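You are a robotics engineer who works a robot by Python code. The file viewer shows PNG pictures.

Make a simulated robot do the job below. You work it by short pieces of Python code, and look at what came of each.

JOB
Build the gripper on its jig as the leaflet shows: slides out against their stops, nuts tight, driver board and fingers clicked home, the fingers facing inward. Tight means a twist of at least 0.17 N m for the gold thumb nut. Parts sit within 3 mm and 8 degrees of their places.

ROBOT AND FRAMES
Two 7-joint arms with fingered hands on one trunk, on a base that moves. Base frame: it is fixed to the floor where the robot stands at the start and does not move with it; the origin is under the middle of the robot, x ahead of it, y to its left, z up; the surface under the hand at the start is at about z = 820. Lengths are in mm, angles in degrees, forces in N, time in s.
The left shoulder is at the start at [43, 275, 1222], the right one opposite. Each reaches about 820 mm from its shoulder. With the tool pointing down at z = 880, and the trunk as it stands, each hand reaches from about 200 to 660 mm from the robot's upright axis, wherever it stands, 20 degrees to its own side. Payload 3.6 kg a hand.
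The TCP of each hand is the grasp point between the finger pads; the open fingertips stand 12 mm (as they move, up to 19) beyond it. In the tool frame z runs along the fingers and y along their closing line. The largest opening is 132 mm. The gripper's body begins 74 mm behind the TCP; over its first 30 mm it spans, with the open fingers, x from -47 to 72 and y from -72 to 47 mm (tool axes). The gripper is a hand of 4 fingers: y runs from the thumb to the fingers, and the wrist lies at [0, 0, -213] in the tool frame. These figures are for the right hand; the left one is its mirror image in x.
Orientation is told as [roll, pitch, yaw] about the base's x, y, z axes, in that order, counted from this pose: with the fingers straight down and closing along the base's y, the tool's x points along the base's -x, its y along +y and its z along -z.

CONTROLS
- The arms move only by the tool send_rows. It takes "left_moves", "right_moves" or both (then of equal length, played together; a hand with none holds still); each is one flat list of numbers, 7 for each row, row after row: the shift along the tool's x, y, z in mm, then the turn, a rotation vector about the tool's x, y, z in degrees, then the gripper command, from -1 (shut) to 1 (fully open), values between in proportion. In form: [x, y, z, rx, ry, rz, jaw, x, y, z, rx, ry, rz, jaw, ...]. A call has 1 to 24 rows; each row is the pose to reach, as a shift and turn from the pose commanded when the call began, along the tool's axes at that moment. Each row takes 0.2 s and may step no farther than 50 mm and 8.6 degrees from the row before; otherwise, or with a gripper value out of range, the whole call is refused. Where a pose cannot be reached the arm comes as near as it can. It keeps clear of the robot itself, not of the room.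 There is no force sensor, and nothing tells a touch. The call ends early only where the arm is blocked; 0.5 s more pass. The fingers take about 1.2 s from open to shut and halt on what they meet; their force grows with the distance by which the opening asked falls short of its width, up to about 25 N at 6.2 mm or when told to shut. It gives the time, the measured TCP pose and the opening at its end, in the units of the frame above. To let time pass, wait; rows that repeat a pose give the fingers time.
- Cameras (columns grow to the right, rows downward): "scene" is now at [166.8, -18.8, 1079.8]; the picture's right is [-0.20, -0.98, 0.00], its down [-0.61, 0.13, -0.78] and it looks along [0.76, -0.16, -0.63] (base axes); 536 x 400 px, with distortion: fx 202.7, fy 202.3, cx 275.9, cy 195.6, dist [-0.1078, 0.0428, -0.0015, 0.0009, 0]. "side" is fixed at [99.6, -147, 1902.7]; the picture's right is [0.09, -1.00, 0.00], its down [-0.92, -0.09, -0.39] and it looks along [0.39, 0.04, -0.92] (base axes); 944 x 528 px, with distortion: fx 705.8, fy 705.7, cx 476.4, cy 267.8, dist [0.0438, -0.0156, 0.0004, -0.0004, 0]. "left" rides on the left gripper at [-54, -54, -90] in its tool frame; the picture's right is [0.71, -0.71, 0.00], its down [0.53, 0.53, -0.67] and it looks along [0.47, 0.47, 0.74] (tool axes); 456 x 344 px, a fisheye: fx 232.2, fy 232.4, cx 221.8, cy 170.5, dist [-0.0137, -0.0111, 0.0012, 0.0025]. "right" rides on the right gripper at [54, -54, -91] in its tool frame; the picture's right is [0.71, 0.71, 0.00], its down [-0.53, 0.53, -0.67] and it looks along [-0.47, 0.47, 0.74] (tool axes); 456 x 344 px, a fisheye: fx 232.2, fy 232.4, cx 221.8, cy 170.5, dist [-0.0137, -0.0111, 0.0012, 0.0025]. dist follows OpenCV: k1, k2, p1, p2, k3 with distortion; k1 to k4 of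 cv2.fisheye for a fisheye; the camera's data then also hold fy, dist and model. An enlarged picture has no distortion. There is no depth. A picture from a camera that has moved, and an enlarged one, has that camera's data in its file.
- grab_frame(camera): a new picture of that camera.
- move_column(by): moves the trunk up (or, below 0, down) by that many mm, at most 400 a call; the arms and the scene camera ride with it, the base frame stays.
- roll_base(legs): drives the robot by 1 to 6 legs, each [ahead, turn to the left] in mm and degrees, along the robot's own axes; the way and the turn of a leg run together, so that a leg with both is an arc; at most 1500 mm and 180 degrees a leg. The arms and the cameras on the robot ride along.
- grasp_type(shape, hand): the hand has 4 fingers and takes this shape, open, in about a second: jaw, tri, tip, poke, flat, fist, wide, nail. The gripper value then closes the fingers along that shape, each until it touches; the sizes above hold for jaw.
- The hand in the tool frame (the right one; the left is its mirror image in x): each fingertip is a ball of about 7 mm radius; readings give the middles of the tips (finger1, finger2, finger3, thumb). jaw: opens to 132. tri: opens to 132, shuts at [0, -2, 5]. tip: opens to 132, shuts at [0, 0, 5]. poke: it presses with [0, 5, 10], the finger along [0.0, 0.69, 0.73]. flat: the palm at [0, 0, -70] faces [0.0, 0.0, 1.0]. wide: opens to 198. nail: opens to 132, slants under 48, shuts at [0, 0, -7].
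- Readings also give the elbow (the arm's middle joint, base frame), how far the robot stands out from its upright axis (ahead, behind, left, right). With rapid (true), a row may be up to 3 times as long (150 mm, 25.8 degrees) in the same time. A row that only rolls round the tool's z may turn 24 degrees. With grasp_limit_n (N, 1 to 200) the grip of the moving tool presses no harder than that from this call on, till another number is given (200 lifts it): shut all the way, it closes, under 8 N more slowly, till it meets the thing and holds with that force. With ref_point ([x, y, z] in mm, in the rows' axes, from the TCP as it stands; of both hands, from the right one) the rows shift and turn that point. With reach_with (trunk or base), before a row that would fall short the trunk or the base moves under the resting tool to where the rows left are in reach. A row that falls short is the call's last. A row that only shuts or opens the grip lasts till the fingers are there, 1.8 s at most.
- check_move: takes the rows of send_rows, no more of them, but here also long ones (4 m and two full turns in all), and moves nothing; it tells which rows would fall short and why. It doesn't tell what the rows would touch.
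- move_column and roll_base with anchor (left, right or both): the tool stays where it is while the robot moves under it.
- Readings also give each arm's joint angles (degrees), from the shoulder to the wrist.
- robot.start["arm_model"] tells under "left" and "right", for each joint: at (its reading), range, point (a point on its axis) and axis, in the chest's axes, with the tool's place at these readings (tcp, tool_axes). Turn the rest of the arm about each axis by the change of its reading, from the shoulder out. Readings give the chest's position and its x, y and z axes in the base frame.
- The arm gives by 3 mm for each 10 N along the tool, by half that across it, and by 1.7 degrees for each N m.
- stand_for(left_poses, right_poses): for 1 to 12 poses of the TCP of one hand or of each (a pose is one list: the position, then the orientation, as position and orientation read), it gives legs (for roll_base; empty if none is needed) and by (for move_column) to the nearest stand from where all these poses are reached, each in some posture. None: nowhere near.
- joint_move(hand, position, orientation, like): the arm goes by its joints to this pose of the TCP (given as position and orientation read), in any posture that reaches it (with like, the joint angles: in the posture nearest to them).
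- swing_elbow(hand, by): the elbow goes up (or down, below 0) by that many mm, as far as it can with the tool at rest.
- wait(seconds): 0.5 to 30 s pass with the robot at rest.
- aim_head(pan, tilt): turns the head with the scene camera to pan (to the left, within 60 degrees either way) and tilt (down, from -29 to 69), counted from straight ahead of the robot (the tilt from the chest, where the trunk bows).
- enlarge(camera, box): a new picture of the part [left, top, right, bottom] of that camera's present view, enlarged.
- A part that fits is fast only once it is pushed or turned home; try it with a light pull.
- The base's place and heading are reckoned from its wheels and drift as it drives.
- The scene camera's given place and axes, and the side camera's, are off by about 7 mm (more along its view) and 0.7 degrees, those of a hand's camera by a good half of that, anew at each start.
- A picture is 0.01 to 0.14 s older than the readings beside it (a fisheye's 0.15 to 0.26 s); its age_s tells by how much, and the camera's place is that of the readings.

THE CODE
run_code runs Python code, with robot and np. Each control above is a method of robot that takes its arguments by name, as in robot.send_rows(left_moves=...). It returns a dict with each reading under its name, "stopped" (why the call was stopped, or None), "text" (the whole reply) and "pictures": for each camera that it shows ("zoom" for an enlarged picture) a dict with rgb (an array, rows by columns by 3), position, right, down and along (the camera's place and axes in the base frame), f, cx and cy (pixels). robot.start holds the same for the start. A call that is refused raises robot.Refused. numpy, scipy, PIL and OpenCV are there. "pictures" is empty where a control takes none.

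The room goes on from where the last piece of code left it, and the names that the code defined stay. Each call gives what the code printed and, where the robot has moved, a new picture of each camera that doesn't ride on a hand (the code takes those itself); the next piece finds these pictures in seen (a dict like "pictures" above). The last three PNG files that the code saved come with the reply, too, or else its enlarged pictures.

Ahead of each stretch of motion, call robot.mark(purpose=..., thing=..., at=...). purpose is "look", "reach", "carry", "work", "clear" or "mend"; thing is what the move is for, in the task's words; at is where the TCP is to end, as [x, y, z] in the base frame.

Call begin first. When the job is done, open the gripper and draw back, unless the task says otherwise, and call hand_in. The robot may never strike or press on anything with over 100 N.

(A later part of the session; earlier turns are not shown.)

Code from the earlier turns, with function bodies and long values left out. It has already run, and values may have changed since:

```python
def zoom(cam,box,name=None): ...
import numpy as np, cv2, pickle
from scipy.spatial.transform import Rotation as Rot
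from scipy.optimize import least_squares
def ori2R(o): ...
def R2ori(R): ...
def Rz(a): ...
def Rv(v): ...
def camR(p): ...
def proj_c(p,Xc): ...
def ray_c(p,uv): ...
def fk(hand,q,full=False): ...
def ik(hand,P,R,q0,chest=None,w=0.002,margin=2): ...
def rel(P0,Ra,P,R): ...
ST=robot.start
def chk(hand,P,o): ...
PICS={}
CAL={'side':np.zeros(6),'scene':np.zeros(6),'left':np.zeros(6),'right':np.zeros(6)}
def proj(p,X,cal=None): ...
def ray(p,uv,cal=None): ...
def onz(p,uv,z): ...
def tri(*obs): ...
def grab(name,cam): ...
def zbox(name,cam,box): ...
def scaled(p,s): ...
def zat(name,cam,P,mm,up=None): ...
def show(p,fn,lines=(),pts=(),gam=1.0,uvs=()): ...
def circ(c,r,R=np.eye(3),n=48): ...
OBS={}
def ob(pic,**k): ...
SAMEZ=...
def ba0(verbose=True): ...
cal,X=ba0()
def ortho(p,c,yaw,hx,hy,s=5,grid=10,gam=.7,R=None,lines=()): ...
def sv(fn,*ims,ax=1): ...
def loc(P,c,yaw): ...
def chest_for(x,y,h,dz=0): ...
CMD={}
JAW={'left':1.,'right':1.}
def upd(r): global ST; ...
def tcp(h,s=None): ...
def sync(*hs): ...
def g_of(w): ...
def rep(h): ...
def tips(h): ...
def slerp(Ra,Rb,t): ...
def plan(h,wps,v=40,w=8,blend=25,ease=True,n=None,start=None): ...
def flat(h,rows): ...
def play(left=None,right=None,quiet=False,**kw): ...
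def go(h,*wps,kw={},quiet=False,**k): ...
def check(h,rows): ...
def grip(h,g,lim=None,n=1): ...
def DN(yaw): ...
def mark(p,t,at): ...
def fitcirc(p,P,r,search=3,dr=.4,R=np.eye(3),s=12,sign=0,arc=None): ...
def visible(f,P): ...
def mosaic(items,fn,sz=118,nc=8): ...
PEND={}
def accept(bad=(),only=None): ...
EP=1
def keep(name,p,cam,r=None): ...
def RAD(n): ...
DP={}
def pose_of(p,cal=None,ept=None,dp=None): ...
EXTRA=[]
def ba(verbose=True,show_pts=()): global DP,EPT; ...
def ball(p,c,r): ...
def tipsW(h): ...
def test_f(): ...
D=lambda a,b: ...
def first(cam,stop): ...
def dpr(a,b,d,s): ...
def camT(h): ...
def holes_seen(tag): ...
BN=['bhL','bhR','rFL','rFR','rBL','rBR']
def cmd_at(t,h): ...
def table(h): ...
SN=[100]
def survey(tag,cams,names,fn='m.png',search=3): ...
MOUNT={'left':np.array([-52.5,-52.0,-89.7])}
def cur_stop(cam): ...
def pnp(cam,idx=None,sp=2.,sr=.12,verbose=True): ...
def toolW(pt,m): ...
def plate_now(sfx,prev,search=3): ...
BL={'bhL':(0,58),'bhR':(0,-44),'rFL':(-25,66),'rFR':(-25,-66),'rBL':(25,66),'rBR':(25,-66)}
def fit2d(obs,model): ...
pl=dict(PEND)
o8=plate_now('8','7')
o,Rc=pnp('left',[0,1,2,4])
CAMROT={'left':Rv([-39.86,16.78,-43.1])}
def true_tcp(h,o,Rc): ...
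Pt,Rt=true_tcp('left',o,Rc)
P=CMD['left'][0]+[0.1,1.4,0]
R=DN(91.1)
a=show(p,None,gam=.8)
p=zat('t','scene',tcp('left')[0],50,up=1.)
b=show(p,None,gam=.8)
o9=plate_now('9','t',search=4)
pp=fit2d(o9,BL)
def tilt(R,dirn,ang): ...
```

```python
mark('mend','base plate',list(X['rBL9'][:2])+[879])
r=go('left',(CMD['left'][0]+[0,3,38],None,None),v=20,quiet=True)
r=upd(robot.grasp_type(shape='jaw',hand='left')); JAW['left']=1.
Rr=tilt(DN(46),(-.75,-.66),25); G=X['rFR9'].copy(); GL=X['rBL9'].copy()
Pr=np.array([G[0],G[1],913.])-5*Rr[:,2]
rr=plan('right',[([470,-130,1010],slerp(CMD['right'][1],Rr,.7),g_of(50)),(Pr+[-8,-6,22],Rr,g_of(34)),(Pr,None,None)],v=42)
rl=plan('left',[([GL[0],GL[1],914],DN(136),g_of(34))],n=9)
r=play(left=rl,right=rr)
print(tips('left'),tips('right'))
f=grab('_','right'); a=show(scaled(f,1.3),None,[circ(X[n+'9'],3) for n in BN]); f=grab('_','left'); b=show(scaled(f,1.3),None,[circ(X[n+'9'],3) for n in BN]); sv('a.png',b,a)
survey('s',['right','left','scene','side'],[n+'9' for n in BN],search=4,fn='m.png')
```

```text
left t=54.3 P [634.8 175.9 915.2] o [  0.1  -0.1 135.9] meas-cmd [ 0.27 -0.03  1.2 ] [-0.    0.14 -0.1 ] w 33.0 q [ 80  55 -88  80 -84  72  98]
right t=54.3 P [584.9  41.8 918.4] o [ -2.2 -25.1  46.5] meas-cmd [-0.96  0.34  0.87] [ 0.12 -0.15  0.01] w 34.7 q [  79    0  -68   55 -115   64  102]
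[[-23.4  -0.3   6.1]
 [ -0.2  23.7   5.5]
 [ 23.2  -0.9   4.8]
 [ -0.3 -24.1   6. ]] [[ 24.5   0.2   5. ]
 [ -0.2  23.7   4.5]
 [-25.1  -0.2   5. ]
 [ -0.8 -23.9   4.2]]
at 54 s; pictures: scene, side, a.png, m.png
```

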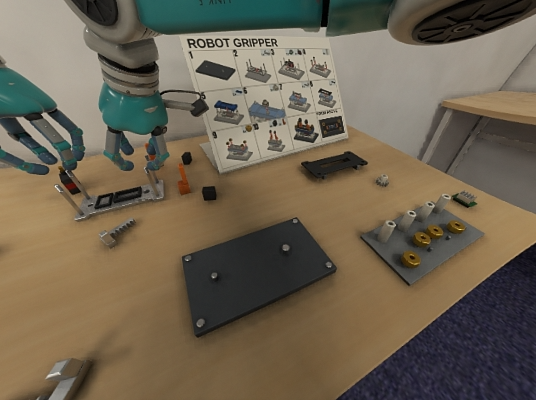

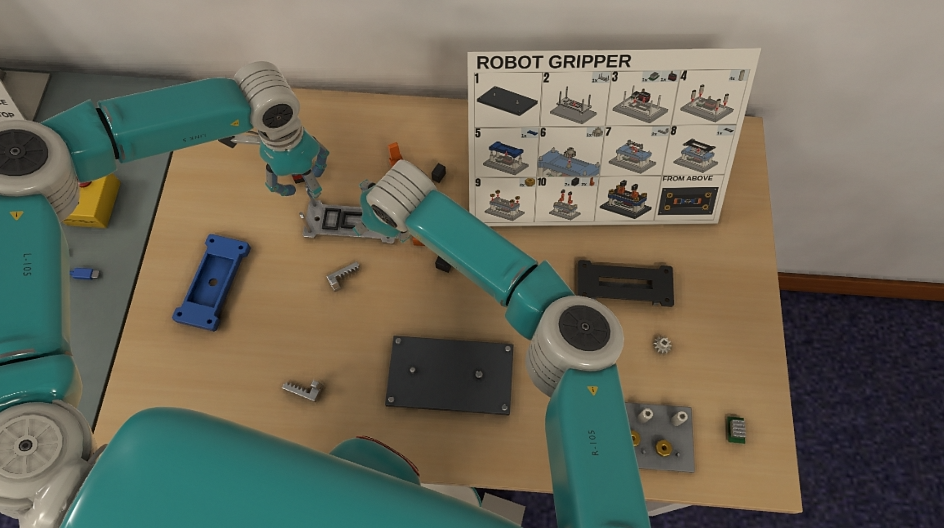

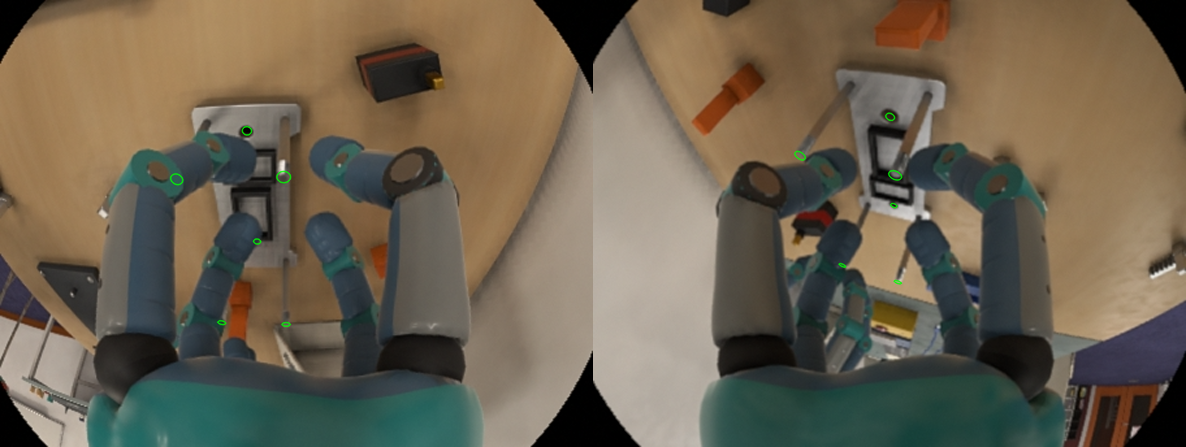

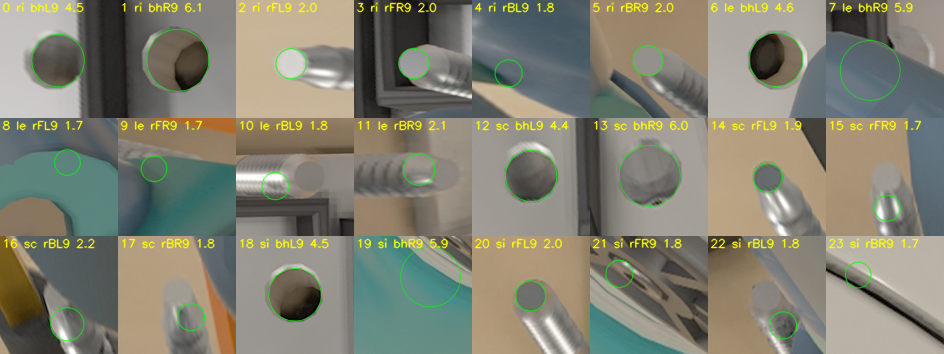

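```python
accept(only=[0,1,2,3,5,6,12,13,14,18,20])
survey('s',['left'],['rBL9','rBR9'],search=1.2,fn='m.png'); accept()
SAMEZ[5]+=[n+'9' for n in BN[2:]]; SAMEZ[6]+=['bhL9','bhR9']
def rigid(names,model,s=.08):
    M=np.array([model[k] for k in names.values()],float)[:,:2]; M=M-M.mean(0)
    def fn(Xs,cal):
        A=np.array([Xs[n][:2] for n in names]); A=A-A.mean(0)
        th=np.arctan2((M[:,0]*A[:,1]-M[:,1]*A[:,0]).sum(),(M*A).sum()); c,s_=np.cos(th),np.sin(th)
        return ((A-M@np.array([[c,s_],[-s_,c]]))/s).ravel()
    return fn
EXTRA.append(rigid({n+'9':n for n in BN},BL,.12))
ba(show_pts=['rFR9','rBL9','dL','dR']); table('left'); 
def mount_est(h):
    L=[];Q=[]
    for (c,t) in sorted(k for k in DP if k[0]==h):
        p=first(h,t); o,R=pose_of(p); 
        if p.get('ep',0)!=EP: continue
        P,Rm=tcp(h,p['st']); L.append(Rm.T@(o-P)); Q.append(Rot.from_matrix(Rm.T@R).as_rotvec(degrees=True))
    print(h,np.array(L),np.mean(L,0),np.mean(Q,0)); return np.mean(L,0),Rv(np.mean(Q,0))
mount_est('left'); mount_est('right'); table('right')
# nominal mount: given camera pose in the read tool frame, averaged, plus the fitted correction
for h in ('left','right'):
    L={}
    for p in PICS.values():
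        if p['cam']==h: P,Rm=tcp(h,p['st']); L[p.get('stop',0)]=np.r_[Rm.T@(p['position']+camR(p)@CAL[h][:3]-P),Rot.from_matrix(Rm.T@camR(p)@Rv(CAL[h][3:])).as_rotvec(degrees=True)]
    print(h,len(L),np.mean(list(L.values()),0),np.std(list(L.values()),0))
```

```text
rms(sigma) 0.67 n 207
  out ('r_jig', 'jBR') [-0.56 -1.43]
  out ('l_jig', 'jFR') [-0.91 -0.68]
side [ 3.04  5.56  1.92 -0.06  0.15 -0.35] +- [1.5  1.66 1.68 0.07 0.07 0.1 ]
scene [-5.97  0.01  3.4  -0.07  0.4  -0.36] +- [0.81 1.51 1.14 0.07 0.1  0.08]
left [ 1.62  1.19  2.11 -0.09  0.31 -0.13] +- [0.61 1.16 1.29 0.05 0.09 0.09]
right [-0.33 -1.81 -2.5   0.23 -0.06  0.1 ] +- [1.05 1.37 1.25 0.07 0.1  0.1 ]
ep 0 [-0.6   0.38  0.05 -0.01  0.    0.23]
('scene', 35.2) [-0.08 -0.06  0.01 -0.03 -0.01  0.01]
('left', 54.3) [ 0.27  0.9   0.41  0.06  0.01 -0.18]
('right', 54.3) [ 0.62  0.   -0.06 -0.02  0.04  0.11]
('scene', 54.3) [ 0.05  0.09  0.02 -0.02 -0.    0.01]
rFR9 [587.94  42.47 893.85] +- [0.57 0.55 1.65]
rBL9 [634.29 175.84 893.83] +- [0.55 0.58 1.65]
dL [363.2  -30.27 841.89] +- [0.57 0.59 1.65]
dR [ 365.92 -132.15  841.94] +- [0.68 0.61 1.66]
6.9 cmd [613.75 110.79 905.  ] cam in cmd [-51.5  -52.11 -88.22] [-39.87  16.75 -43.08] in read [-51.38 -52.11 -87.09] DP [-0.2  -0.47 -2.41]
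8.4 cmd [612.93 114.2  836.  ] cam in cmd [-52.4  -52.82 -89.78] [-39.98  16.65 -43.09] in read [-51.59 -52.69 -89.86] DP [-1.13  0.46  0.95]
9.0 cmd [612.93 114.2  833.5 ] cam in cmd [-51.82 -52.13 -90.93] [-39.86  16.71 -43.01] in read [-49.96 -53.48 -91.1 ] DP [-0.59 -1.44  1.  ]
11.5 cmd [612.93 114.2  853.  ] cam in cmd [-52.6  -52.94 -89.16] [-39.85  16.77 -43.04] in read [-50.91 -51.79 -88.73] DP [0.69 0.26 0.22]
14.4 cmd [611.18 114.2  833.6 ] cam in cmd [-51.76 -53.54 -90.31] [-39.87  16.68 -43.05] in read [-50.43 -53.55 -90.08] DP [-0.13 -0.37 -0.22]
16.1 cmd [611.18 114.2  833.6 ] cam in cmd [-51.43 -53.18 -92.35] [-39.79  16.82 -42.99] in read [-51.1  -53.52 -89.22] DP [0.62 0.29 0.01]
35.2 cmd [612.22 117.36 872.  ] cam in cmd [-51.44 -53.12 -89.37] [-39.67  16.81 -43.  ] in read [-52.55 -52.86 -90.47] DP [-0.34 -0.22 -0.76]
54.3 cmd [634.53 175.93 914.  ] cam in cmd [-51.03 -55.12 -92.23] [-39.84  16.41 -42.9 ] in read [-51.49 -54.7  -91.04] DP [0.27 0.9  0.41]
left [[-51.09 -52.65 -86.89]
 [-51.38 -52.11 -87.09]
 [-51.59 -52.69 -89.86]
 [-49.96 -53.48 -91.1 ]
 [-50.91 -51.79 -88.73]
 [-50.43 -53.55 -90.08]
 [-51.1  -53.52 -89.22]
 [-52.55 -52.86 -90.47]
 [-51.49 -54.7  -91.04]] [-51.17 -53.04 -89.39] [-39.71  16.64 -43.16]
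right [[ 54.81 -56.91 -90.7 ]
 [ 55.56 -57.55 -90.8 ]] [ 55.19 -57.23 -90.75] [-39.55 -16.4   43.09]
54.3 cmd [585.86  41.46 917.53] cam in cmd [ 55.86 -56.63 -91.64] [-39.59 -16.48  42.92] in read [ 55.56 -57.55 -90.8 ] DP [ 0.62  0.   -0.06]
left 15 [-51.1  -53.04 -89.58 -39.7   16.66 -43.17] [0.7  0.86 1.09 0.06 0.09 0.07]
right 3 [ 54.92 -57.36 -91.06 -39.49 -16.4   43.09] [0.82 0.38 0.   0.08 0.03 0.02]
at 54 s; pictures: m.png
```

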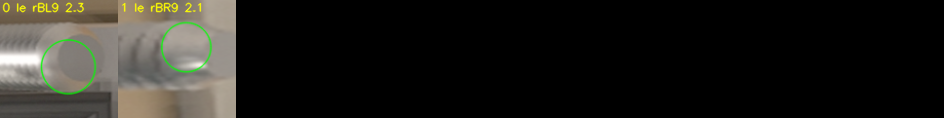

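```python
for v in PEND.values(): OBS.pop((v[0],v[1]),None)
s6=open('lib6.py').read()
s6=s6.replace("sign=0,arc=None):","sign=0,arc=None,flat=0):")
s6=s6.replace("        return np.sqrt(np.maximum(m-.5*np.linalg.norm(t,axis=2),0)).mean(1)",
"""        v=np.sqrt(np.maximum(m-.5*np.linalg.norm(t,axis=2),0)).mean(1)
        if flat:
            I=np.concatenate([cv2.remap(fg,(cx+q*s*ca).astype(np.float32),(cy+q*s*sa).astype(np.float32),cv2.INTER_LINEAR) for q in (rr-.4,rr*.45)],1)
            v=v/(1+I.std(1)/6.)
        return v""")
s6=s6.replace("    gy,gx=np.gradient(f,axis=(0,1))","    gy,gx=np.gradient(f,axis=(0,1)); fg=f.mean(2)")
s6=s6.replace("fitcirc(p,X[n],r,search,dr,sign=sign)","fitcirc(p,X[n],r,search,dr,sign=sign,flat=n[0] in 'rjd')")
s6=s6.replace("PEND={}\n","").replace("def survey(tag,cams,names,fn='m.png',search=3):\n","def survey(tag,cams,names,fn='m.png',search=3):\n    SN[0]+=1; tag=tag+str(SN[0])\n")
s6=s6.replace("    mosaic(items,fn)\n","    if fn: mosaic(items,fn)\n")
open('lib6b.py','w').write(s6); exec(s6)
DP.pop(('left',54.3))
survey('s',['left','scene'],['rBL9','rBR9','rFR9'],search=3.5,fn='m.png')
```

```text
at 54 s; pictures: m.png
```

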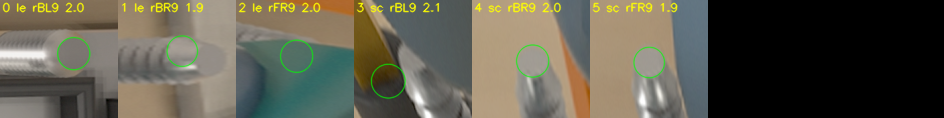

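```python
accept(only=[0,4,5]); ba(verbose=False)
def set_mounts():
    for h in ('left','right'):
        L={}
        for p in PICS.values():
            if p['cam']==h: P,Rm=tcp(h,p['st']); L[p.get('stop',0)]=np.r_[Rm.T@(p['position']+camR(p)@CAL[h][:3]-P),Rot.from_matrix(Rm.T@camR(p)@Rv(CAL[h][3:])).as_rotvec(degrees=True)]
        m=np.mean(list(L.values()),0); MOUNT[h]=m[:3]; CAMROT[h]=Rv(m[3:]); print(h,len(L),m)
set_mounts()
ERR={}
for h in ('left','right'):
    Pt,Rt=true_tcp(h,*pose_of(first(h,54.3))); ERR[h]=Pt-CMD[h][0]; print(h,Pt,R2ori(Rt),'true-cmd',ERR[h])
print(X['rBL9'],X['rFR9'])
```

```text
left 15 [-51.35 -52.9  -89.55 -39.71  16.71 -43.19]
right 3 [ 55.04 -56.79 -91.27 -39.46 -16.45  43.15]
left [635.2  177.03 915.4 ] [  0.18  -0.03 135.85] true-cmd [0.67 1.1  1.4 ]
right [584.43  41.44 917.74] [ -2.18 -25.08  46.5 ] true-cmd [-1.44 -0.02  0.2 ]
[634.66 175.63 894.1 ] [587.4   42.61 894.08]
at 54 s; pictures: none, as the robot has not moved
```

```python
GL=np.array([634.3,175.0,879.]); GR=np.array([588.2,42.6,877.5])   # left TCP, right ball centre
Rl=CMD['left'][1]
rl=plan('left',[(GL,None,g_of(22))],n=5); rr=plan('right',[(GR-5*Rr[:,2],None,g_of(26))],n=5)
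r=play(left=rl,right=rr,quiet=True)
r=play(left=[(GL,Rl,-1)]*2,right=[(CMD['right'][0],Rr,-1)]*2,grasp_limit_n=10)
print(tips('left'),tips('right'))
p=zat('t','left',tcp('left')[0],35,up=1.03); a=show(p,None,gam=.8)
p=zat('t','right',tcp('right')[0],35,up=1.03); b=show(p,None,gam=.8); sv('a.png',a,b)
```

```text
left t=57.4 P [632.7 176.  880.1] o [  0.1  -0.1 135.9] meas-cmd [-1.6  1.   1.1] [-0.    0.14 -0.1 ] w 0.7 q [ 77  52 -89  78 -86  69  98]
right t=57.4 P [588.1  40.9 885.2] o [ -2.2 -25.1  46.4] meas-cmd [ 1.49 -0.3   3.17] [ 0.11 -0.15 -0.09] w 1.6 q [  77   -2  -69   51 -116   60   99]
[[-5.9 -0.4  5.1]
 [ 0.3  6.2  5.4]
 [ 7.6 -0.2  4.5]
 [ 0.1 -8.2  6.1]] [[ 8.5  0.1  6. ]
 [ 0.2  7.1  5.7]
 [-7.2  0.2  5.4]
 [-0.1 -7.2  5.3]]
at 57 s; pictures: scene, side, a.png
```

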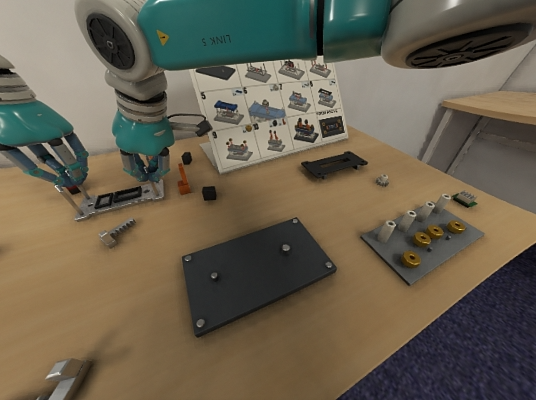

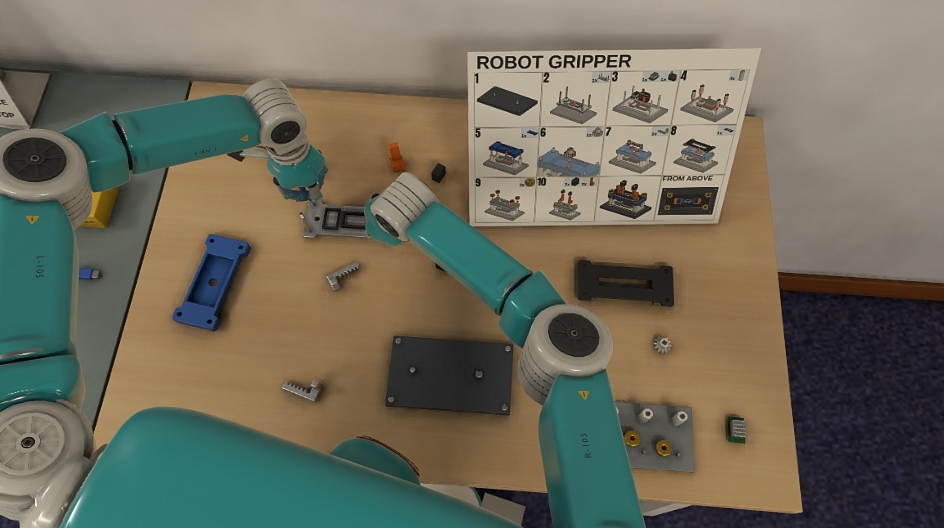

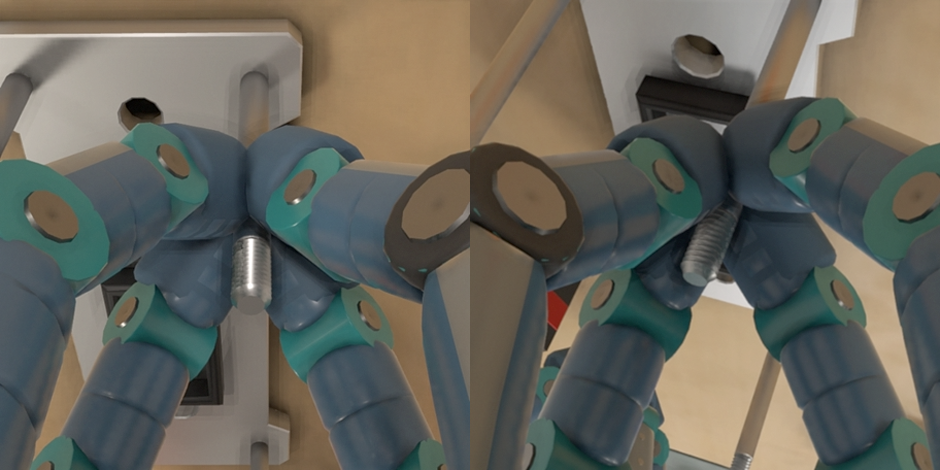

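```python
mark('carry','base plate',[390,-22,900])
PL=CMD['left'][0].copy(); PR=CMD['right'][0].copy()
zs=(2,6,12,17,20)
r=play(left=[(PL+[0,0,z],Rl,-1) for z in zs],right=[(PR+[0,0,z],Rr,-1) for z in zs])
print(tips('left'),tips('right'))
p=zat('g_sc','scene',[611,109,870],140); show(p,'a.png')
```

```text
left t=59.1 P [633.5 174.8 899.2] o [  0.1  -0.1 135.9] meas-cmd [-0.8 -0.2  0.2] [-0.    0.14 -0.1 ] w 1.2 q [ 79  54 -88  79 -85  71  99]
right t=59.1 P [590.3  41.  904.8] o [ -2.2 -24.9  46.4] meas-cmd [ 3.69 -0.2   2.77] [-0.03 -0.01 -0.09] w 1.6 q [  79   -1  -68   53 -115   62  100]
[[-5.9 -0.4  5.1]
 [ 0.3  6.2  5.4]
 [ 8.7  0.   4.7]
 [ 0.1 -8.2  6.1]] [[ 8.5  0.1  6. ]
 [ 0.6  6.4  4.8]
 [-7.2  0.2  5.4]
 [-0.1 -7.2  5.3]]
at 59 s; pictures: scene, side, a.png
```

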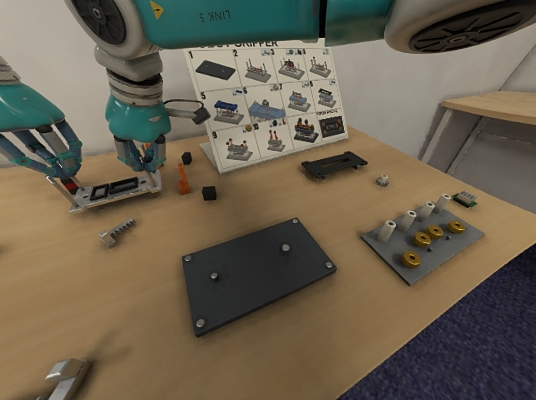

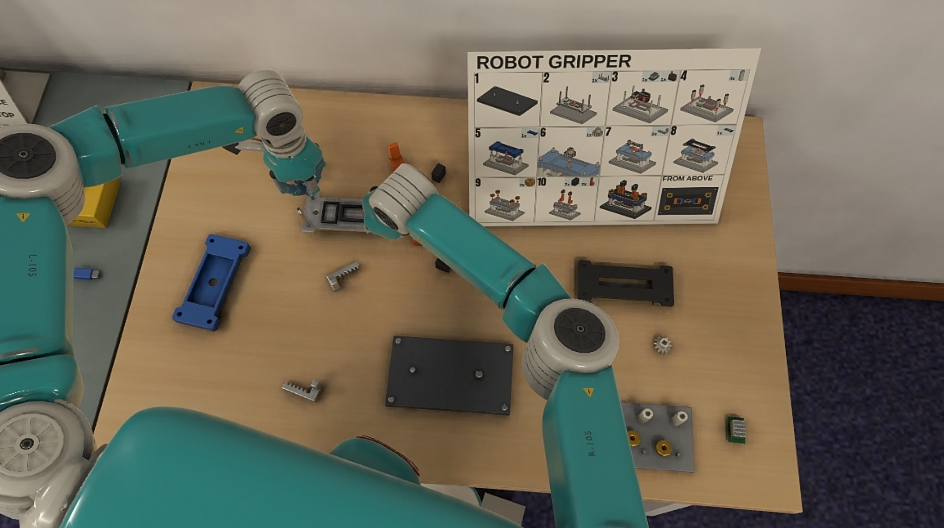

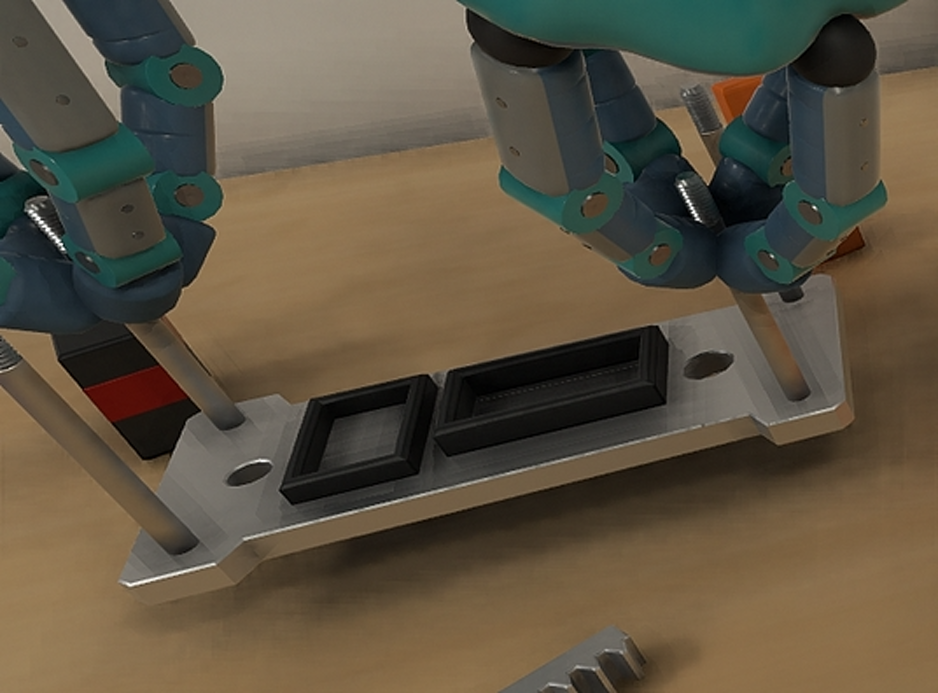

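```python
lib9=r'''
def fitpose(model,pose0,idx=None,prior=(5,5,5,3,3,3),verbose=True,sp=1.2):
    """model: name->local xyz of the moving part; other pending names are fixed points. pose=(t,R)"""
    L=[v for k,v in PEND.items() if idx is None or k in idx]
    keys=sorted({PICS[v[0]]['stop'] for v in L if PICS[v[0]]['cam']!='side'})
    t0,R_=pose0
    def f(x):
        dp={k:x[6+6*i:12+6*i] for i,k in enumerate(keys)}; R=Rv(x[3:6])@R_; r=[]
        for nm,n,uv,Q in L:
            p=PICS[nm]; o,Rc=pose_of(p,dp=dp); v=ray_c(p,uv)[0]@Rc.T
            w=(t0+x[:3]+R@np.array(model[n],float) if n in model else X[n])-o
            r+=list((w-v*(w@v))/np.hypot(.1,np.linalg.norm(w)*(.5/1300 if p['cam']!='side' else .5/4200)))
        r+=list(x[:6]/np.array(prior,float))
        for k in keys: r+=list(dp[k]/(np.array([sp,sp,sp,.1,.1,.1]) if k[0]!='scene' else np.array([.4,.4,.4,.04,.04,.04])))
        return np.array(r)
    s=least_squares(f,np.zeros(6+6*len(keys)),loss='soft_l1',f_scale=1.5)
    s=least_squares(f,s.x,loss='cauchy',f_scale=3)
    x=s.x; sd=np.sqrt(np.diag(np.linalg.pinv(s.jac.T@s.jac)))
    for i,k in enumerate(keys): DP[k]=x[6+6*i:12+6*i]
    t=t0+x[:3]; R=Rv(x[3:6])@R_
    if verbose:
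        print('pose',t,'rpy',Rot.from_matrix(R).as_euler('xyz',degrees=True),'+-',sd[:6])
        print(' res',{k:round(float(e),1) for k,e in zip([k for k in PEND if idx is None or k in idx],np.linalg.norm(s.fun[:3*len(L)].reshape(-1,3),axis=1))})
        for k in keys: print(' ',k,DP[k])
    return t,R
def place(model,pose):
    for n,v in model.items(): X[n]=pose[0]+pose[1]@np.array(v,float)
def hand_true(h):
    return true_tcp(h,*pose_of(grab('_',h)))
'''
open('lib9.py','w').write(lib9); exec(lib9)
ZT=820.8
print(X['bhL9'][2],X['rFL9'][2])
MB={n+'h':(BL[n][0],BL[n][1],(X['bhL9'][2]-ZT) if n[0]=='b' else X['rFL9'][2]-ZT) for n in BN}
c9=np.mean([X[n+'9'] for n in BN[2:]],0)
pose=(np.array([c9[0],c9[1],ZT+19]),Rz(1.26)); place(MB,pose)
survey('s',['scene','side','left','right'],list(MB),search=5,fn='m.png')
pose=fitpose(MB,pose)
```

```text
826.7308042482331 894.0866078113395
pose [614.31 108.76 839.3 ] rpy [-0.92 -2.27  1.42] +- [0.35 0.27 0.64 0.14 0.12 0.11]
 res {0: 2.0, 1: 33.8, 2: 1.9, 3: 28.6, 4: 2.1, 5: 26.0, 6: 2.1, 7: 6.2, 8: 5.3, 9: 28.7, 10: 25.8, 11: 2.0, 12: 1.2, 13: 17.2, 14: 57.6, 15: 9.8, 16: 1.8, 17: 29.6, 18: 2.0, 19: 30.3, 20: 23.8, 21: 0.4, 22: 1.7, 23: 12.0}
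  ('left', 59.1) [ 0.98  5.27  0.76 -0.88 -0.08  0.17]
  ('right', 59.1) [ 5.58 -3.88  1.2  -0.26  0.02  1.93]
  ('scene', 59.1) [-0.25 -0.07 -0.61 -0.    0.05 -0.01]
at 59 s; pictures: m.png
```

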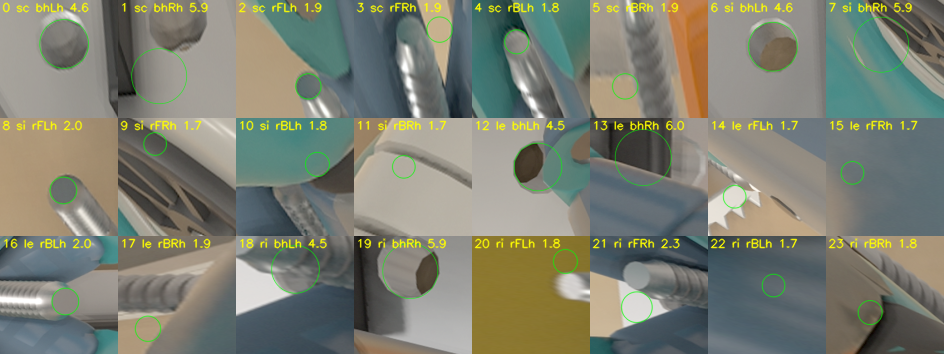

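```python
s9=open('lib9.py').read()
s9=s9.replace("    def f(x):\n        dp=","    W=np.ones(len(L))\n    def f(x,raw=False):\n        dp=")
s9=s9.replace("        r+=list(x[:6]/","        if raw: return np.linalg.norm(np.array(r).reshape(-1,3),axis=1)\n        r=list((np.array(r).reshape(-1,3)*W[:,None]).ravel())\n        r+=list(x[:6]/")
s9=s9.replace("""    s=least_squares(f,np.zeros(6+6*len(keys)),loss='soft_l1',f_scale=1.5)
    s=least_squares(f,s.x,loss='cauchy',f_scale=3)
""","""    x=np.zeros(6+6*len(keys))
    for c in (12,8,5,3,2.5,2.5):
        s=least_squares(f,x,max_nfev=6); x=s.x; e=f(x,True); W=1/(1+(e/c)**2)
""").replace("np.linalg.norm(s.fun[:3*len(L)].reshape(-1,3),axis=1)","e")
open('lib9b.py','w').write(s9); exec(s9)
for c in ('left','right','scene'): DP.pop((c,59.1),None)
pose=fitpose(MB,(np.array([c9[0],c9[1],ZT+19]),Rz(1.26)),idx=[0,2,4,6,8,12,16,19],prior=(8,8,8,6,6,3)); place(MB,pose)
survey('s',['scene','side','left','right'],list(MB),search=2,fn='m.png')
```

```text
pose [614.   107.83 841.32] rpy [-1.2  -2.7   1.97] +- [0.42 0.26 0.63 0.16 0.13 0.32]
 res {0: 0.2, 2: 1.0, 4: 0.8, 6: 0.7, 8: 1.1, 12: 1.1, 16: 1.0, 19: 0.1}
  ('left', 59.1) [-0.36 -0.56 -0.68  0.01 -0.08  0.01]
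  ('right', 59.1) [-0.93  0.54  0.18  0.01  0.01  0.02]
  ('scene', 59.1) [-0.03  0.06 -0.02  0.    0.01  0.01]
at 59 s; pictures: m.png
```

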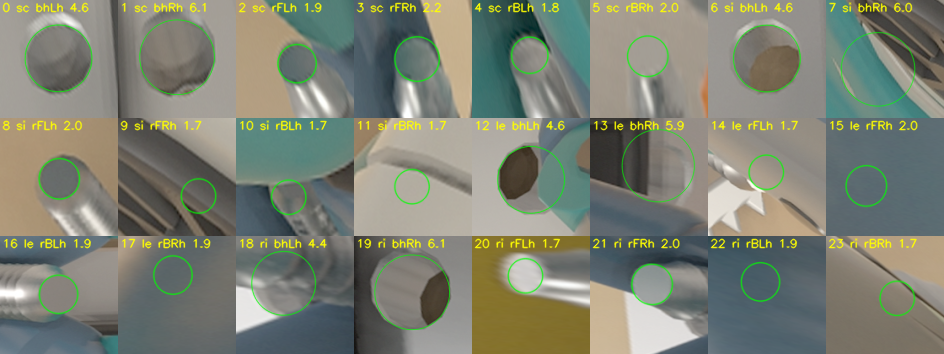

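```python
pose=fitpose(MB,pose,idx=[0,1,2,3,4,5,6,8,12,16,19,21]); place(MB,pose)
d=X['dL']-X['dR']; YJ=np.degrees(np.arctan2(-d[0],d[1])); CJ=(X['dL']+X['dR'])/2-Rz(YJ)@np.array([0,7.,0]); print('jig',CJ,YJ)
cj2=np.mean([X[k] for k in ('jFL','jFR','jBL','jBR')],0); d=X['jFL']+X['jBL']-X['jFR']-X['jBR']; print(cj2,np.degrees(np.arctan2(-d[0],d[1])))
BLc=CMD['left'][0]+5*Rl[:,2]; BRc=CMD['right'][0]+5*Rr[:,2]   # ball centres as commanded
mid=(BLc+BRc)/2; half=(BLc-BRc)/2; print(mid,half,np.linalg.norm(half)*2)
Rr2=tilt(DN(46),(-.33,-.94),7)
def two(wps,Rr_from,Rr_to,v=30,blend=40,half_to=None,**k):
    rows=plan('left',[(w,) for w in wps],v=v,blend=blend,start=(mid,Rl,-1),**k)
    s=np.cumsum([np.linalg.norm(b[0]-a[0]) for a,b in zip([(mid,)]+rows,rows)]); s/=s[-1]
    L=[];Rw=[]
    for (m,_,g),t in zip(rows,s):
        u=np.clip((t-.15)/.75,0,1); Rq=slerp(Rr_from,Rr_to,u); hh=half if half_to is None else half+(half_to-half)*t
        L.append((m+hh-5*Rl[:,2],Rl,-1)); Rw.append((m-hh-5*Rq[:,2],Rq,-1))
    return L,Rw
hz=half[2]; half2=Rz(YJ)@np.array([25,66,hz])
dz=mid[2]-pose[0][2]; print('grip above plate bottom',dz)
L,Rw=two([mid+[0,0,32],[480,75,876+dz],[CJ[0],CJ[1],872+dz],[CJ[0],CJ[1],856+dz]],Rr,Rr2,half_to=half2)
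print(len(L)); print(robot.check_move(left_moves=flat('left',L[:24]),right_moves=flat('right',Rw[:24]))['text'])
```

```text
pose [614.28 107.99 841.13] rpy [-1.11 -2.49  2.32] +- [0.33 0.21 0.46 0.09 0.1  0.17]
 res {0: 0.7, 1: 0.3, 2: 1.7, 3: 1.3, 4: 1.1, 5: 0.6, 6: 1.1, 8: 1.8, 12: 1.1, 16: 0.9, 19: 0.5, 21: 0.5}
  ('left', 59.1) [-0.21 -0.52 -0.96  0.   -0.08  0.01]
  ('right', 59.1) [-1.18  0.15  0.3   0.   -0.04 -0.  ]
  ('scene', 59.1) [-0.03  0.07  0.   -0.    0.01  0.01]
jig [364.85 -87.98 842.21] 1.5294706163852898
[364.92 -87.99 833.93] 1.5543999056509996
[611.25 108.8  895.75] [23.05 66.2  -1.75] 140.23986594403175
grip above plate bottom 54.622411121839946
14
every row is in reach
left fingertips at the last pose, as now bent (base frame): [[384.0, -17.0, 909.0], [384.0, -25.0, 909.0], [394.0, -26.0, 909.0], [393.0, -15.0, 908.0]]
right fingertips at the last pose, as now bent (base frame): [[336.0, -161.0, 913.0], [337.0, -150.0, 915.0], [347.0, -149.0, 915.0], [347.0, -159.0, 914.0]]
at 59 s; pictures: scene, side
```

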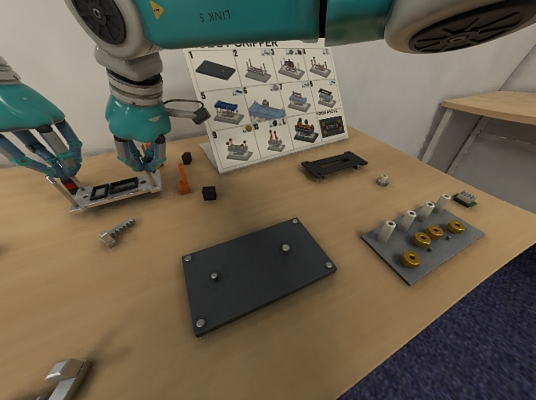

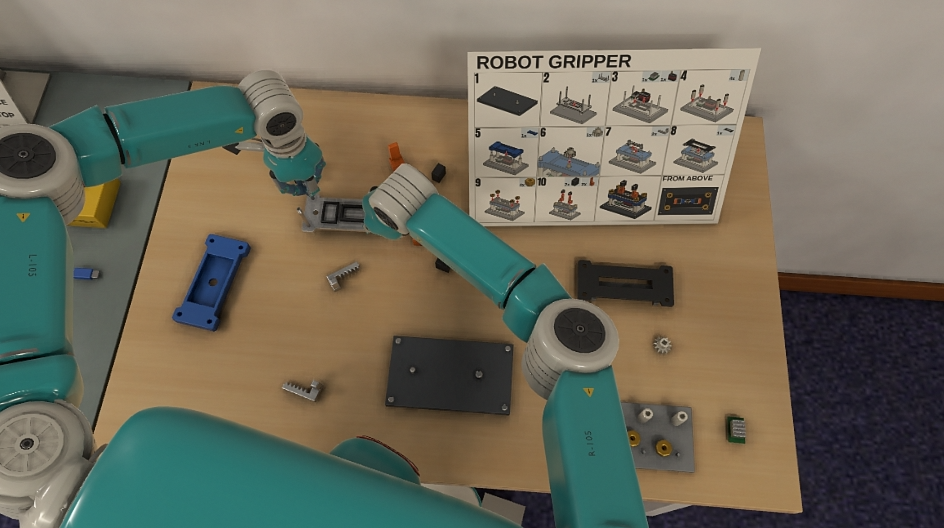

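```python
L,Rw=two([mid+[0,0,32],[480,75,876+dz],[CJ[0],CJ[1],872+dz],[CJ[0],CJ[1],855+dz]],Rr,Rr2,half_to=half2,v=21)
mark('carry','base plate',L[-1][0]-[0,0,23])
r=play(left=L,right=Rw)
pose=(np.array([CJ[0],CJ[1],855.]),Rz(YJ)); place(MB,pose)
survey('s',['scene','left','right'],list(MB)+['jFL','jFR','jBL','jBR'],search=4,fn='m.png')
p=zat('g_sc','scene',[CJ[0],CJ[1],870],125); show(p,'a.png',[circ(X[n],3) for n in MB])
```

```text
left t=63.4 P [388.9 -21.9 914. ] o [  0.1  -0.1 135.9] meas-cmd [ 0.82 -0.56  1.13] [-0.    0.14 -0.1 ] w 1.5 q [ 86  31 -89 112 -97  74 158]
right t=63.4 P [ 341.4 -154.8  919.4] o [ 3.  -6.4 45.9] meas-cmd [-0.02  0.4   3.06] [0.08 0.02 0.07] w 1.4 q [  65   41  -70  125 -108   86  126]
at 63 s; pictures: scene, side, m.png, a.png
```

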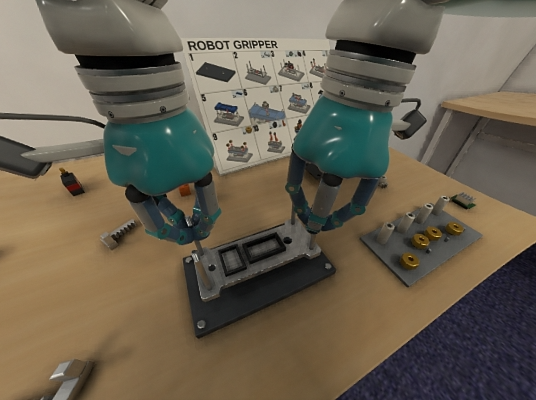

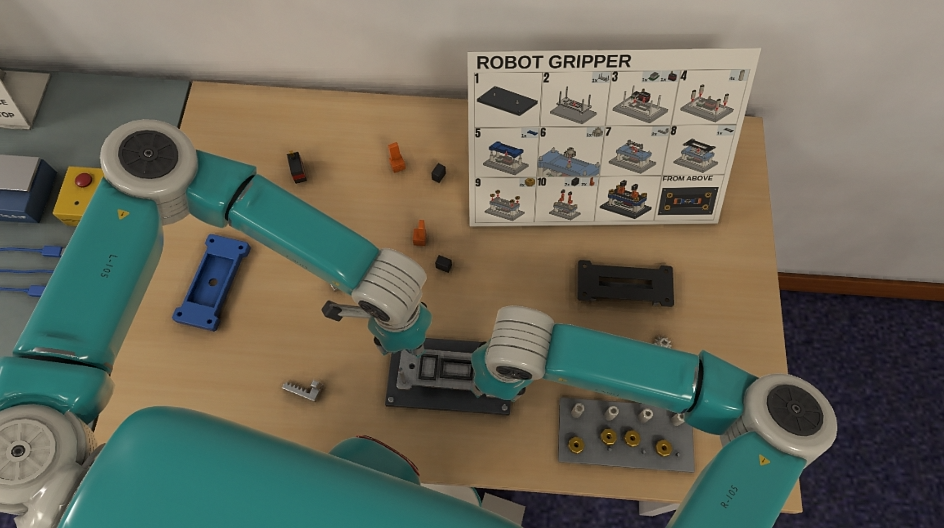

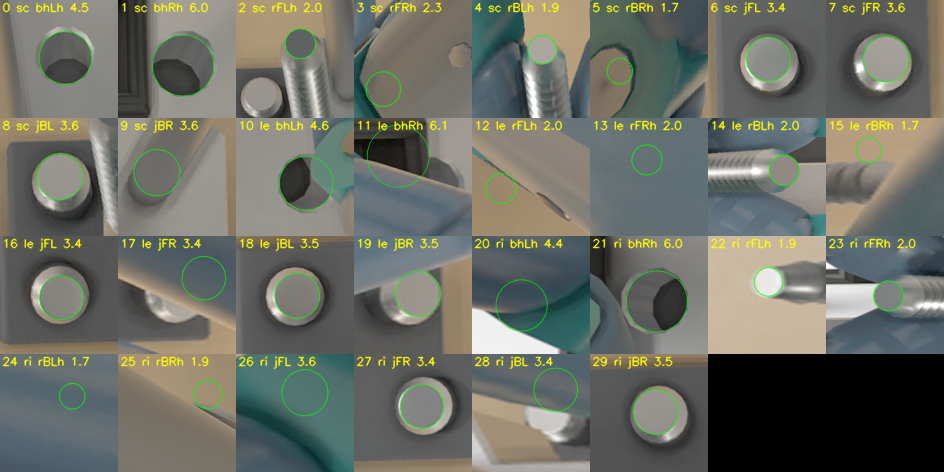

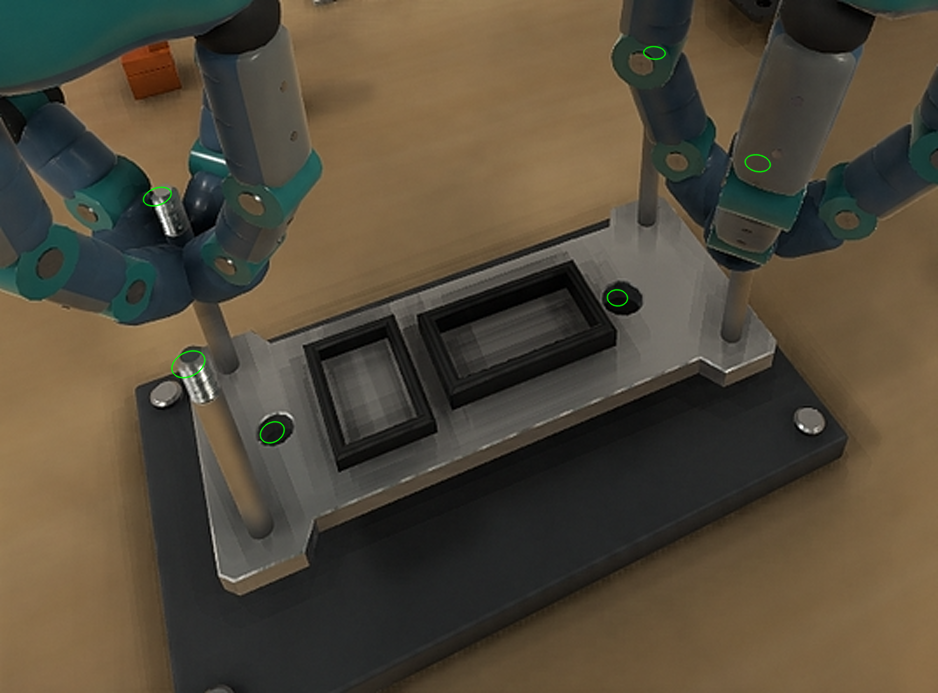

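```python
pose=fitpose(MB,pose,idx=[0,1,2,4,6,7,8,10,14,16,18,19,21,22,23,27,29]); place(MB,pose)
for n,dn in (('bhLh','dL'),('bhRh','dR')):
    b=pose[0]+pose[1]@np.array([MB[n][0],MB[n][1],0]); print(n,b-X[dn])
for h in ('left','right'):
    Pt,Rt=hand_true(h); print(h,Pt,Pt-CMD[h][0],R2ori(Rt))
print(X['rBLh'],X['rFRh'])
```

```text
pose [363.41 -88.88 855.87] rpy [0.03 1.21 0.77] +- [0.12 0.11 0.17 0.08 0.1  0.07]
 res {0: 0.8, 1: 1.5, 2: 0.9, 4: 0.7, 6: 0.5, 7: 0.5, 8: 0.7, 10: 0.8, 14: 0.2, 16: 0.2, 18: 0.5, 19: 0.7, 21: 0.2, 22: 0.4, 23: 0.5, 27: 4.2, 29: 0.5}
  ('left', 63.4) [ 0.21  0.17 -0.57 -0.01 -0.01 -0.06]
  ('right', 63.4) [-0.62  0.35  0.83  0.08 -0.    0.03]
  ('scene', 63.4) [-0.07  0.24  0.14 -0.    0.01 -0.  ]
bhLh [-0.68 -0.82 13.71]
bhRh [-2.03 -0.96 13.61]
left [388.05 -21.99 913.3 ] [-0.03 -0.66  0.43] [  0.14  -0.1  135.8 ]
right [ 340.97 -155.46  920.14] [-0.45 -0.26  3.81] [ 3.12 -6.53 46.03]
[389.06 -22.56 928.64] [ 340.85 -155.22  929.64]
at 63 s; pictures: none, as the robot has not moved
```

```python
def both(dl,dr,n=3,**kw):
    return play(left=plan('left',[(CMD['left'][0]+dl,)],n=n),right=plan('right',[(CMD['right'][0]+dr,)],n=n),**kw)
r=both([.6,1.2,-11.5],[2.3,.55,-11.5],quiet=True)
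pose=(np.array([CJ[0],CJ[1],844.4]),Rz(YJ)@Rv([0,1.2,0])); place(MB,pose)
def plate_meas():
    global pose
    survey('s',['scene','left','right'],list(MB)+['jFL','jFR','jBL','jBR'],search=2.5,fn='m.png')
    good={('scene',n) for n in ['bhLh','bhRh','rFLh','rBLh','jFL','jFR','jBL']}|{('left',n) for n in ['bhLh','rBLh','jFL','jBL']}|{('right',n) for n in ['bhRh','rFLh','rFRh','jFR','jBR']}
    pose=fitpose(MB,pose,idx=[k for k,v in PEND.items() if (PICS[v[0]]['cam'],v[1]) in good]); place(MB,pose)
    for n,dn in (('bhLh','dL'),('bhRh','dR')):
        b=pose[0]+pose[1]@np.array([MB[n][0],MB[n][1],0]); print(n,b-X[dn])
plate_meas()
```

```text
pose [364.93 -87.83 843.5 ] rpy [-0.03  1.21  2.12] +- [0.12 0.12 0.17 0.08 0.11 0.09]
 res {0: 1.1, 1: 0.6, 2: 2.3, 4: 0.9, 6: 0.3, 7: 0.4, 8: 0.2, 10: 0.4, 14: 0.7, 16: 0.4, 18: 0.3, 21: 2.4, 22: 6.4, 23: 0.4, 27: 1.9, 29: 2.3}
  ('left', 64.6) [ 0.17 -1.15 -2.44 -0.   -0.1  -0.01]
  ('right', 64.6) [ 0.77  0.11  1.16 -0.09 -0.   -0.08]
  ('scene', 64.6) [ 0.07  0.01  0.02  0.02  0.01 -0.01]
bhLh [-0.51  0.19  1.29]
bhRh [0.53 0.11 1.29]
at 65 s; pictures: scene, side, m.png
```

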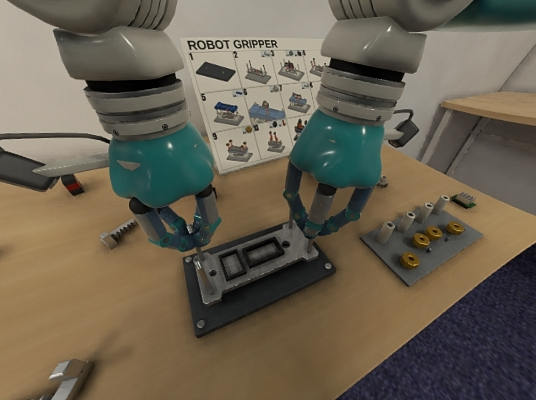

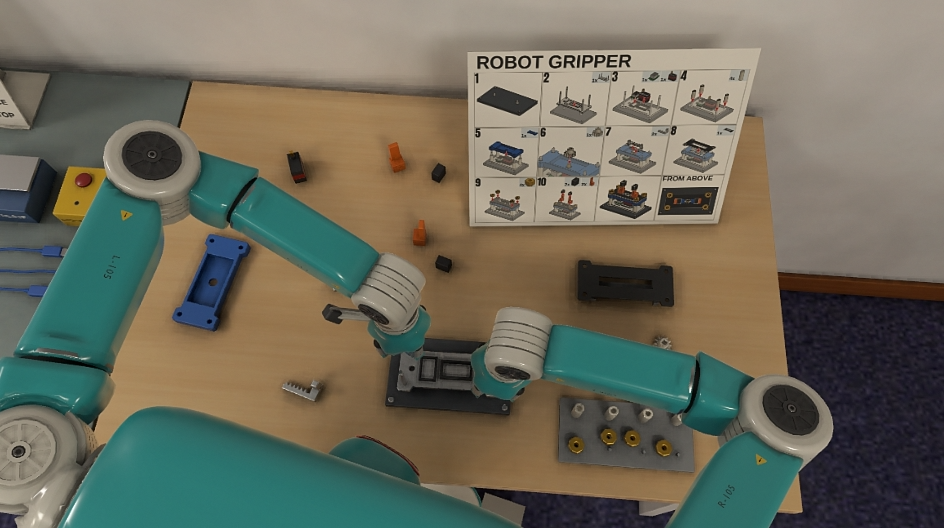

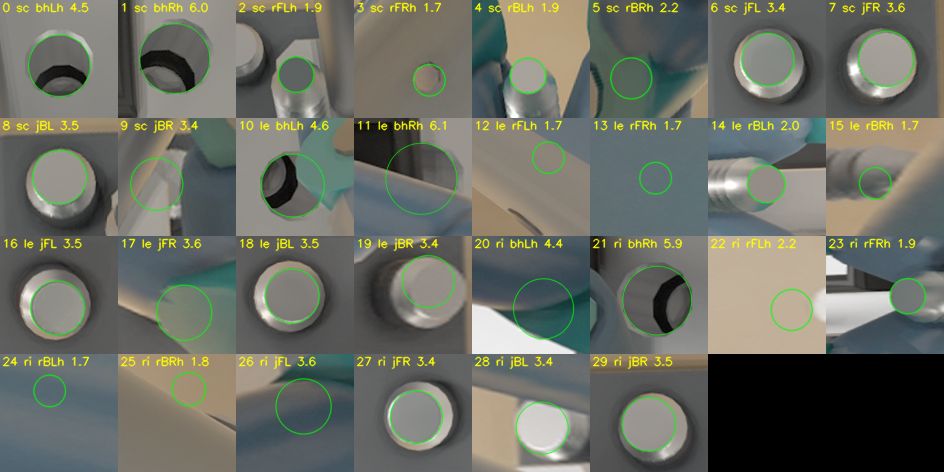

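```python
r=both([.3,-.1,-13],[-.4,-.1,-13],n=5)
pose=(np.array([CJ[0],CJ[1],832.]),Rz(YJ)); place(MB,pose); plate_meas()
p=zat('g_sc','scene',[CJ[0],CJ[1],850],110); show(p,'a.png')
```

```text
left t=66.1 P [388.5 -18.9 890.8] o [  0.2   0.  135.9] meas-cmd [-0.48  1.34  2.43] [-0.14  0.14 -0.1 ] w 1.4 q [ 86  30 -92 112 -99  71 158]
right t=66.1 P [ 343.7 -154.1  896. ] o [ 3.  -6.5 46. ] meas-cmd [0.38 0.65 4.16] [ 0.15 -0.05  0.17] w 2.0 q [  64   40  -73  124 -111   84  125]
pose [365.95 -87.83 832.69] rpy [-0.07 -0.52  1.85] +- [0.14 0.14 0.16 0.08 0.12 0.08]
 res {0: 3.5, 1: 0.9, 2: 0.1, 4: 1.9, 6: 0.4, 7: 0.2, 8: 8.6, 10: 3.8, 14: 0.4, 16: 0.2, 18: 0.3, 21: 0.9, 22: 0.8, 23: 0.8, 27: 1.5, 29: 1.1}
  ('left', 66.1) [-0.92 -0.48 -0.93 -0.01 -0.01  0.04]
  ('right', 66.1) [-0.58 -0.2   0.36 -0.08  0.05  0.  ]
  ('scene', 66.1) [-0.08  0.12  0.14  0.02  0.01 -0.01]
bhLh [ 0.78  0.2  -9.56]
bhRh [ 1.35  0.1  -9.49]
at 66 s; pictures: scene, side, m.png, a.png
```

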